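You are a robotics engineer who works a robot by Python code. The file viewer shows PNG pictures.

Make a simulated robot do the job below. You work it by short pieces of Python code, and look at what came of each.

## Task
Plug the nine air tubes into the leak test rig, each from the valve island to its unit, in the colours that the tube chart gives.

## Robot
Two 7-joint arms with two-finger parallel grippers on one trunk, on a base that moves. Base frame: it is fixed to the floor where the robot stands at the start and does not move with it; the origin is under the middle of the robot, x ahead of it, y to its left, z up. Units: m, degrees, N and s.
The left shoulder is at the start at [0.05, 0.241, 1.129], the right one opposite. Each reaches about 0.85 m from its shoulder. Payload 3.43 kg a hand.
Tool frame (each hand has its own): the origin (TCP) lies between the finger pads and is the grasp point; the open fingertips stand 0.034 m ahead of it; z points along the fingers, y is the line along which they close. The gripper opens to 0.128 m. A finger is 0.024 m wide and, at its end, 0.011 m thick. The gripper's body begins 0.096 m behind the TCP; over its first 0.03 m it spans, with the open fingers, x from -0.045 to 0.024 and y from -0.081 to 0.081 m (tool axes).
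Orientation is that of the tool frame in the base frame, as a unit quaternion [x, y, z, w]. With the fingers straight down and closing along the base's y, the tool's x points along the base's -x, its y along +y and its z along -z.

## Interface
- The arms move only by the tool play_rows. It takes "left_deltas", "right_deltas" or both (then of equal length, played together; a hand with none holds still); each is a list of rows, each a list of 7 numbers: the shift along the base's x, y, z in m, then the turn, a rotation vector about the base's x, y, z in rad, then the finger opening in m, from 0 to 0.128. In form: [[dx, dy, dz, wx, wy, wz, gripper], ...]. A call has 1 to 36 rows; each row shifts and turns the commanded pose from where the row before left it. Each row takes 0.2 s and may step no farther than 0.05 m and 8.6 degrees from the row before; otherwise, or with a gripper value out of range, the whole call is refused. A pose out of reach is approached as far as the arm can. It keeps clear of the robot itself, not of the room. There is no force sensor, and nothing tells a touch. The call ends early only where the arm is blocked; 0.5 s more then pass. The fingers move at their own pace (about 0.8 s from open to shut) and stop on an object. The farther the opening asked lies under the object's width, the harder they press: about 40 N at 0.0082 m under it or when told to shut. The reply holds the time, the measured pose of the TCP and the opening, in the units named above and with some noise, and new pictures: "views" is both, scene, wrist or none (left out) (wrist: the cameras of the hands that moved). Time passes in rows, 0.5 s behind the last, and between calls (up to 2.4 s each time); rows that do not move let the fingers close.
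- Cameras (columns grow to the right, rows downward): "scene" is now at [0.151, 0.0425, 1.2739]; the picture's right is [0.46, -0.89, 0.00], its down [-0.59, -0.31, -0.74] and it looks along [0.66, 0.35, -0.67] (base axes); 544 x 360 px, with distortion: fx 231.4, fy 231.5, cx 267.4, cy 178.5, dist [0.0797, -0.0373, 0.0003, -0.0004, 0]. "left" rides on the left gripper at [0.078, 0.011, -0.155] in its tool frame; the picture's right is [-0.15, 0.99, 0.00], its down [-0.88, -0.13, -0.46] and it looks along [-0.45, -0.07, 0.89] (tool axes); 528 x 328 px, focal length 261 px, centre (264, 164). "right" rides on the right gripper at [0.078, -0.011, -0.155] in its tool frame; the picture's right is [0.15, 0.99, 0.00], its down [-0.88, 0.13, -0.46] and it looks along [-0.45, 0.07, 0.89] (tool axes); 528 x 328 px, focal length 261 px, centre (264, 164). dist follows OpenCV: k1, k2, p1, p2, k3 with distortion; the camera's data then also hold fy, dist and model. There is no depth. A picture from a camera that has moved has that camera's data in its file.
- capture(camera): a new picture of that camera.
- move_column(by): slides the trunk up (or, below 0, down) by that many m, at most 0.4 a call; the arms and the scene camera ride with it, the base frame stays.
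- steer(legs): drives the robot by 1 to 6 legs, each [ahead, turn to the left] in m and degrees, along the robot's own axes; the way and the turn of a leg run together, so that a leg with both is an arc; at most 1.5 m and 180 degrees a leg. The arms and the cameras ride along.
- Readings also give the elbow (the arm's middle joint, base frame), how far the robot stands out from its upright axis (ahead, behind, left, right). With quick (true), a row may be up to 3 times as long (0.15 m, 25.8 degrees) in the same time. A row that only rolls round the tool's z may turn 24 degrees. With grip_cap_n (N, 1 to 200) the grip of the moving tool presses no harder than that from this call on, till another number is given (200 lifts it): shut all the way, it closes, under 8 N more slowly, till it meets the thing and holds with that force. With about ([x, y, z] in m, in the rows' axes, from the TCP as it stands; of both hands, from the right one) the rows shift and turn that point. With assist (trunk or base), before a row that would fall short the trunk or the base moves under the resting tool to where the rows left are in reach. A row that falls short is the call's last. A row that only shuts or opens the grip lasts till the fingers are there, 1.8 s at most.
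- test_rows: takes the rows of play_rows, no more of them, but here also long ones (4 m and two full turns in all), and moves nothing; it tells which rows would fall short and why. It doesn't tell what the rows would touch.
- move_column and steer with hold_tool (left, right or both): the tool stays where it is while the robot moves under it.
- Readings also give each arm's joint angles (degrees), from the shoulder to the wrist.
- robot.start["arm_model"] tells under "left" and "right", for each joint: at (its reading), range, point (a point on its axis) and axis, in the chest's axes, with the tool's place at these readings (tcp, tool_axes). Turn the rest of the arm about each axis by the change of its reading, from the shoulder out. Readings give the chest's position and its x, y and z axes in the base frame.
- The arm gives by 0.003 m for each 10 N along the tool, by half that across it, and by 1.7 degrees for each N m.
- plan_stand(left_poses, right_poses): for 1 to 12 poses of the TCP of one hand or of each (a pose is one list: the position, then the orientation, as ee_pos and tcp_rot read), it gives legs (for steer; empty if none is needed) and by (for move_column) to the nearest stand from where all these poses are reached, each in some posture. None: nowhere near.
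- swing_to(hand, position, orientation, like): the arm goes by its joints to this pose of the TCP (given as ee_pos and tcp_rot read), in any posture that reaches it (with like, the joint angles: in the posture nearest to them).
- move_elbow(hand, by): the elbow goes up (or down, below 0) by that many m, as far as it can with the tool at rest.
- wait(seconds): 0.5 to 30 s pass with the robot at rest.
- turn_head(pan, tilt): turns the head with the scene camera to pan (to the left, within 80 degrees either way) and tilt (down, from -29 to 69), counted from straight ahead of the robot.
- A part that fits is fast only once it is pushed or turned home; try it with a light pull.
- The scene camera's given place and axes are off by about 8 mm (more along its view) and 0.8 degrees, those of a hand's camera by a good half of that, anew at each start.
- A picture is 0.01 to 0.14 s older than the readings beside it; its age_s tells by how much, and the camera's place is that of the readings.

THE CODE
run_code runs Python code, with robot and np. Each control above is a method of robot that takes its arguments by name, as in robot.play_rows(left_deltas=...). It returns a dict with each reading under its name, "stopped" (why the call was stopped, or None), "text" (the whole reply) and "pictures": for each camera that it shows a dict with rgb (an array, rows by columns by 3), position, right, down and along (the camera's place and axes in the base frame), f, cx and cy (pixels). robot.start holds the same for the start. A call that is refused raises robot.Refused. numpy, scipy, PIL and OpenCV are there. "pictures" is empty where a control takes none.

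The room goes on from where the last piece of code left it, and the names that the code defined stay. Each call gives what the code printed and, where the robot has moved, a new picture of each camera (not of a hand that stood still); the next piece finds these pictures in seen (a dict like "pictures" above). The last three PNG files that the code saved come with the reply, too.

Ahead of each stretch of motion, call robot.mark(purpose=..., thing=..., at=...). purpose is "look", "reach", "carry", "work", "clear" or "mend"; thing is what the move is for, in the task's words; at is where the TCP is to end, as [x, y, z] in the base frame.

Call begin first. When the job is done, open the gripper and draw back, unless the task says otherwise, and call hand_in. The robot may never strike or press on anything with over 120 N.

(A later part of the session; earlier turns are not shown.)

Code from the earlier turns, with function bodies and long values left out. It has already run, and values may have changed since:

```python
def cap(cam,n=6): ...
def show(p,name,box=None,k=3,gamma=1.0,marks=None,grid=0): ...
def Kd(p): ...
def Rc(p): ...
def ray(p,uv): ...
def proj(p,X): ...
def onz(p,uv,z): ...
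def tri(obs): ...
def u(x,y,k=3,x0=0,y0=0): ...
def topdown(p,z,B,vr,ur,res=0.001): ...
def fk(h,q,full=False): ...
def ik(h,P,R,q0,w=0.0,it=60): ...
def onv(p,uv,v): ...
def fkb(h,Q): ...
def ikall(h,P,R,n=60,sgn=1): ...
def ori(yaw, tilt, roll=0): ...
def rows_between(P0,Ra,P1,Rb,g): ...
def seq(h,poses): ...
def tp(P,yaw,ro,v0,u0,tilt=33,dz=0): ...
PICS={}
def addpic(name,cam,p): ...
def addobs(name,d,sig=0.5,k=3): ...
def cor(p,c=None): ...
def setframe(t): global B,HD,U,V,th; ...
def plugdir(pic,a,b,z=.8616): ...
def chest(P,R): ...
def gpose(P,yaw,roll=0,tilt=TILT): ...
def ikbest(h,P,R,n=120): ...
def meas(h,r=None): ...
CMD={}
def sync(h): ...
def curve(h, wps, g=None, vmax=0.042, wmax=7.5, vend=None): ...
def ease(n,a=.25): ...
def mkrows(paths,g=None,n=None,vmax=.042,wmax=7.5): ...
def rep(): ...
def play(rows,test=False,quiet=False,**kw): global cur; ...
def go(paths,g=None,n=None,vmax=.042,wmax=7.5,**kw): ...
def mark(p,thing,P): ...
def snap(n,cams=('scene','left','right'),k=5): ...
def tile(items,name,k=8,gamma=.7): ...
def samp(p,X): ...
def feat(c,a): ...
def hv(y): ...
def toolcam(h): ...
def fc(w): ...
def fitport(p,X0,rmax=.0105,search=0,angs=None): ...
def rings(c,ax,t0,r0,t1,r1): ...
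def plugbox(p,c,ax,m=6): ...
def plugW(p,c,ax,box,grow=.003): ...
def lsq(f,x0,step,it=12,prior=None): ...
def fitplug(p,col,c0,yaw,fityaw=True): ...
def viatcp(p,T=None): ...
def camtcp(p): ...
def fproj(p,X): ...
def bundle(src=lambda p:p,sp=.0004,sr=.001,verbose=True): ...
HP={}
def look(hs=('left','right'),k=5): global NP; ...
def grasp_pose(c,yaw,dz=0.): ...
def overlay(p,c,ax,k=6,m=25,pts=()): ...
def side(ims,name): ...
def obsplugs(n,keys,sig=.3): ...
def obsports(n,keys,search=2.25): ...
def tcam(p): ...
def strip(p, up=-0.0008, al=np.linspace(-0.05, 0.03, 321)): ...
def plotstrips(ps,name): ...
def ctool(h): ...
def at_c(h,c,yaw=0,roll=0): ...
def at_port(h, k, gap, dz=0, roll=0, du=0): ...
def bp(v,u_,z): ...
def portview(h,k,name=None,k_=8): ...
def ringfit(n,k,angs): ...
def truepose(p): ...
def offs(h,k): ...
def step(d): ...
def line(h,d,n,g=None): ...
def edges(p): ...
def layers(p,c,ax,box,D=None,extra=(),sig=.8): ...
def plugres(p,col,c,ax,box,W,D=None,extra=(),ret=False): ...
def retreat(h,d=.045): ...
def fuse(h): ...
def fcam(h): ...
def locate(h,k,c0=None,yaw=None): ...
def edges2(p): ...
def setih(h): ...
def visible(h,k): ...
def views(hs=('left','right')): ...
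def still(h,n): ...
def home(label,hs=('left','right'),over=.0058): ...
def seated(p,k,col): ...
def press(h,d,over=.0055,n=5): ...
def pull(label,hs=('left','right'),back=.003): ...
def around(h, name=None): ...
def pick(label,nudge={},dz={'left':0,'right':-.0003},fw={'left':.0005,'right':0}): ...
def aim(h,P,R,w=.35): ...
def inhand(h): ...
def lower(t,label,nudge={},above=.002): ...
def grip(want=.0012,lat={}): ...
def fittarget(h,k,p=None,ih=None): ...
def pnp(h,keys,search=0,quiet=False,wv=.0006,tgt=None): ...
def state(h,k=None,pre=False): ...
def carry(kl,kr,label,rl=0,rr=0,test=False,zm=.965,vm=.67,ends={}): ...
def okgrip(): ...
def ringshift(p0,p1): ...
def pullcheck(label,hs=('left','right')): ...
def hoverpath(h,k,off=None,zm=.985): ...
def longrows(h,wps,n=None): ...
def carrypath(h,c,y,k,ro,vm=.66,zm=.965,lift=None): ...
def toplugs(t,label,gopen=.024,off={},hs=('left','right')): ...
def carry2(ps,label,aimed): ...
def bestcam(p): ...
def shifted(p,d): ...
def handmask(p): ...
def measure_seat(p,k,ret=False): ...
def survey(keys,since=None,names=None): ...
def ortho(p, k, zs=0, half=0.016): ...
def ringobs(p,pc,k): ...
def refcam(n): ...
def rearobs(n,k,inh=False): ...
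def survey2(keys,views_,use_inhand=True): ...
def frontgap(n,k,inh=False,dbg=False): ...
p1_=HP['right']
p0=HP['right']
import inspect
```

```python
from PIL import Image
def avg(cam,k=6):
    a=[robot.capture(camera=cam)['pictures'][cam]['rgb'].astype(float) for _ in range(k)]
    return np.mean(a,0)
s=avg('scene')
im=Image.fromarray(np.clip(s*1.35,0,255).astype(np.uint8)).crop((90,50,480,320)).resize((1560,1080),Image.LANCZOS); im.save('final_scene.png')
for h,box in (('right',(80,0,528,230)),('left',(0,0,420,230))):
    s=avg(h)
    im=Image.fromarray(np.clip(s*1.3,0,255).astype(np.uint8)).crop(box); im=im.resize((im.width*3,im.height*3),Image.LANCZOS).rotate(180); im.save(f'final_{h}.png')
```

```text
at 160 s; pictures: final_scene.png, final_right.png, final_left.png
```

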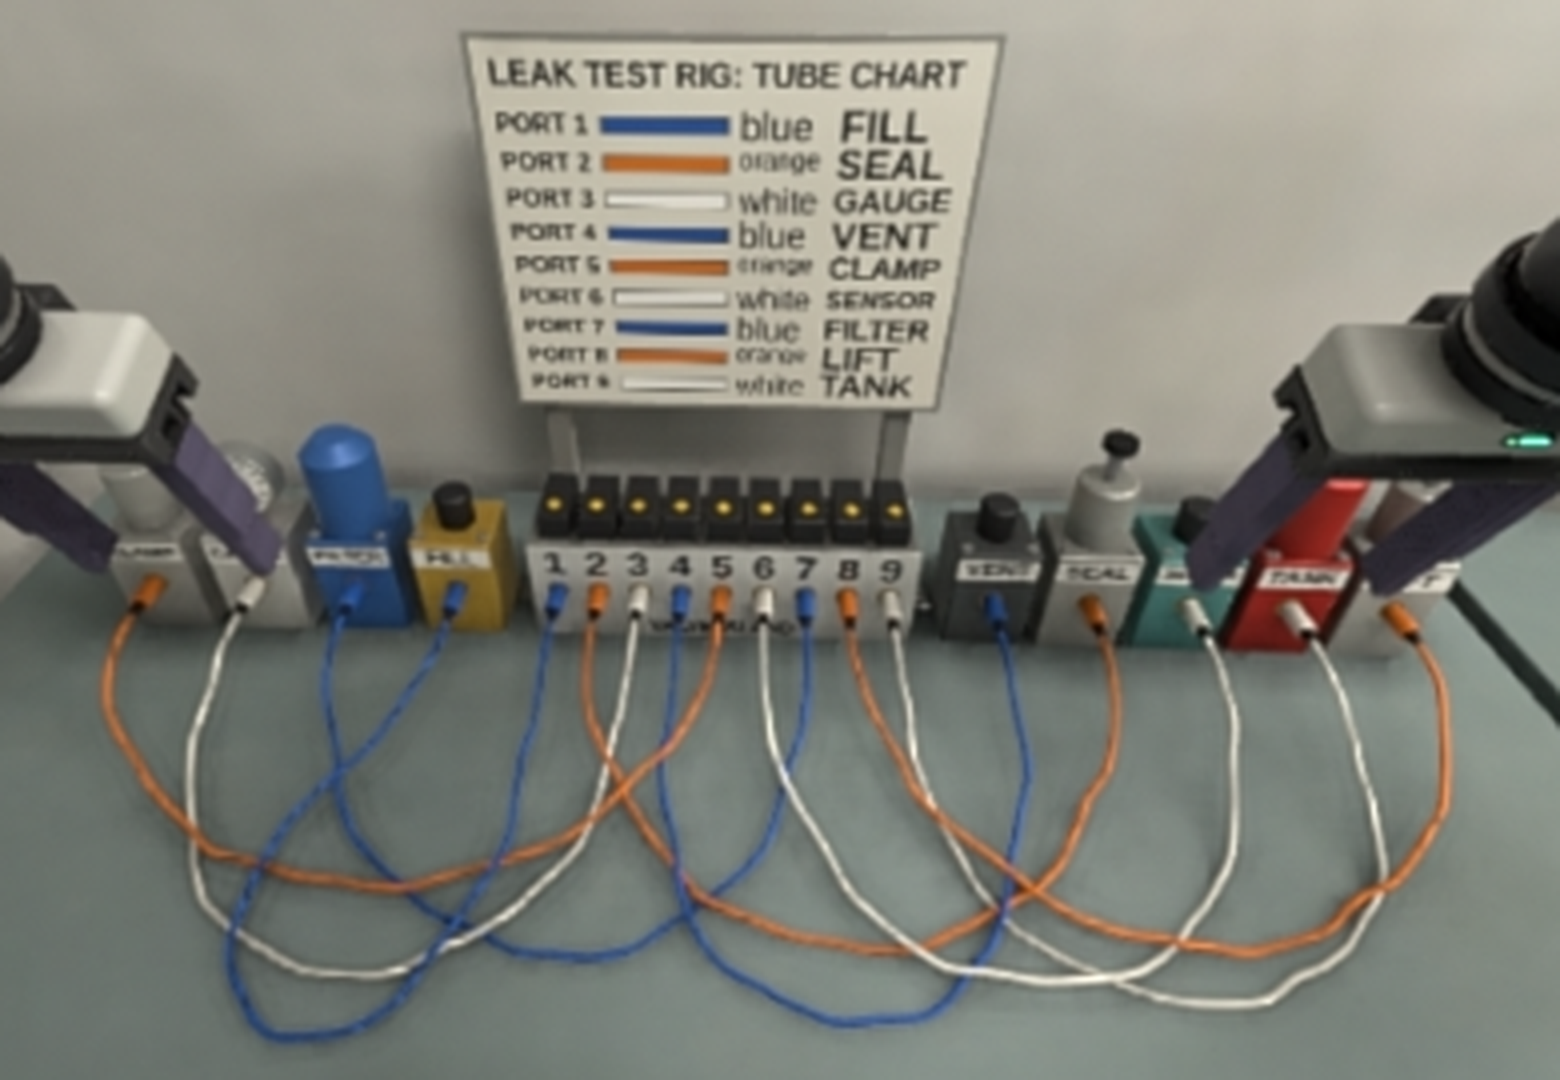

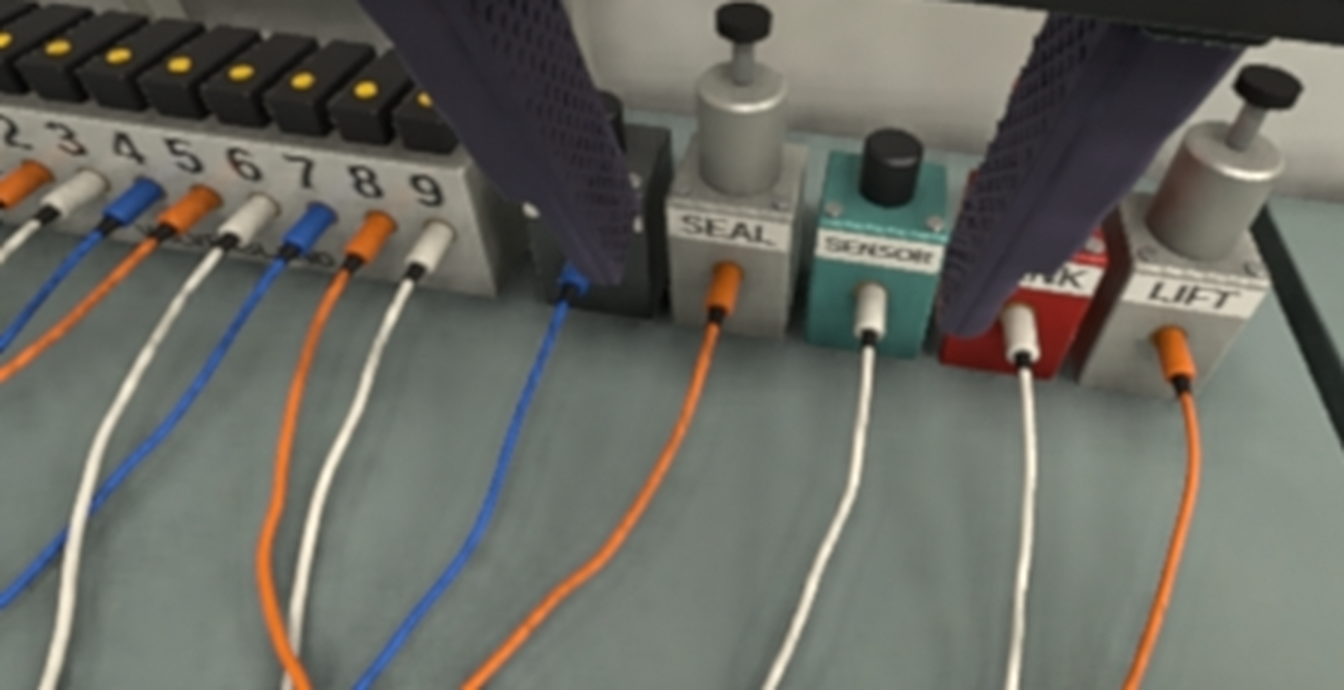

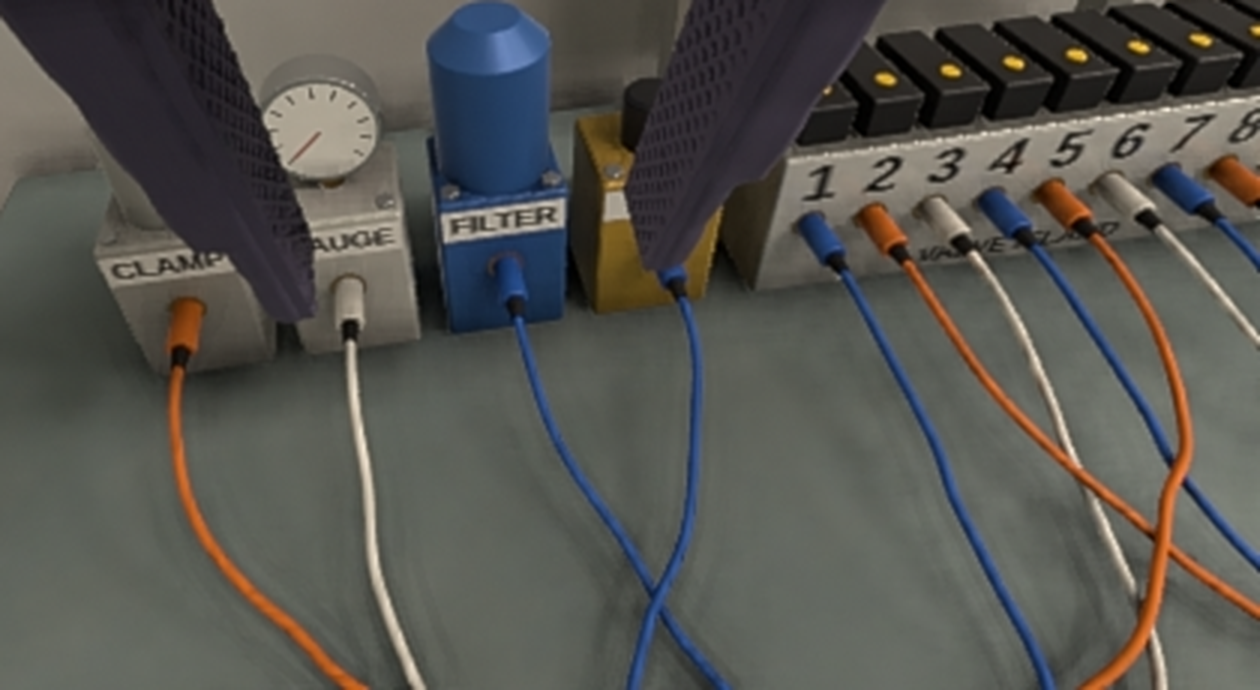

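Request:
hand_in()

```text
Handed in.
```

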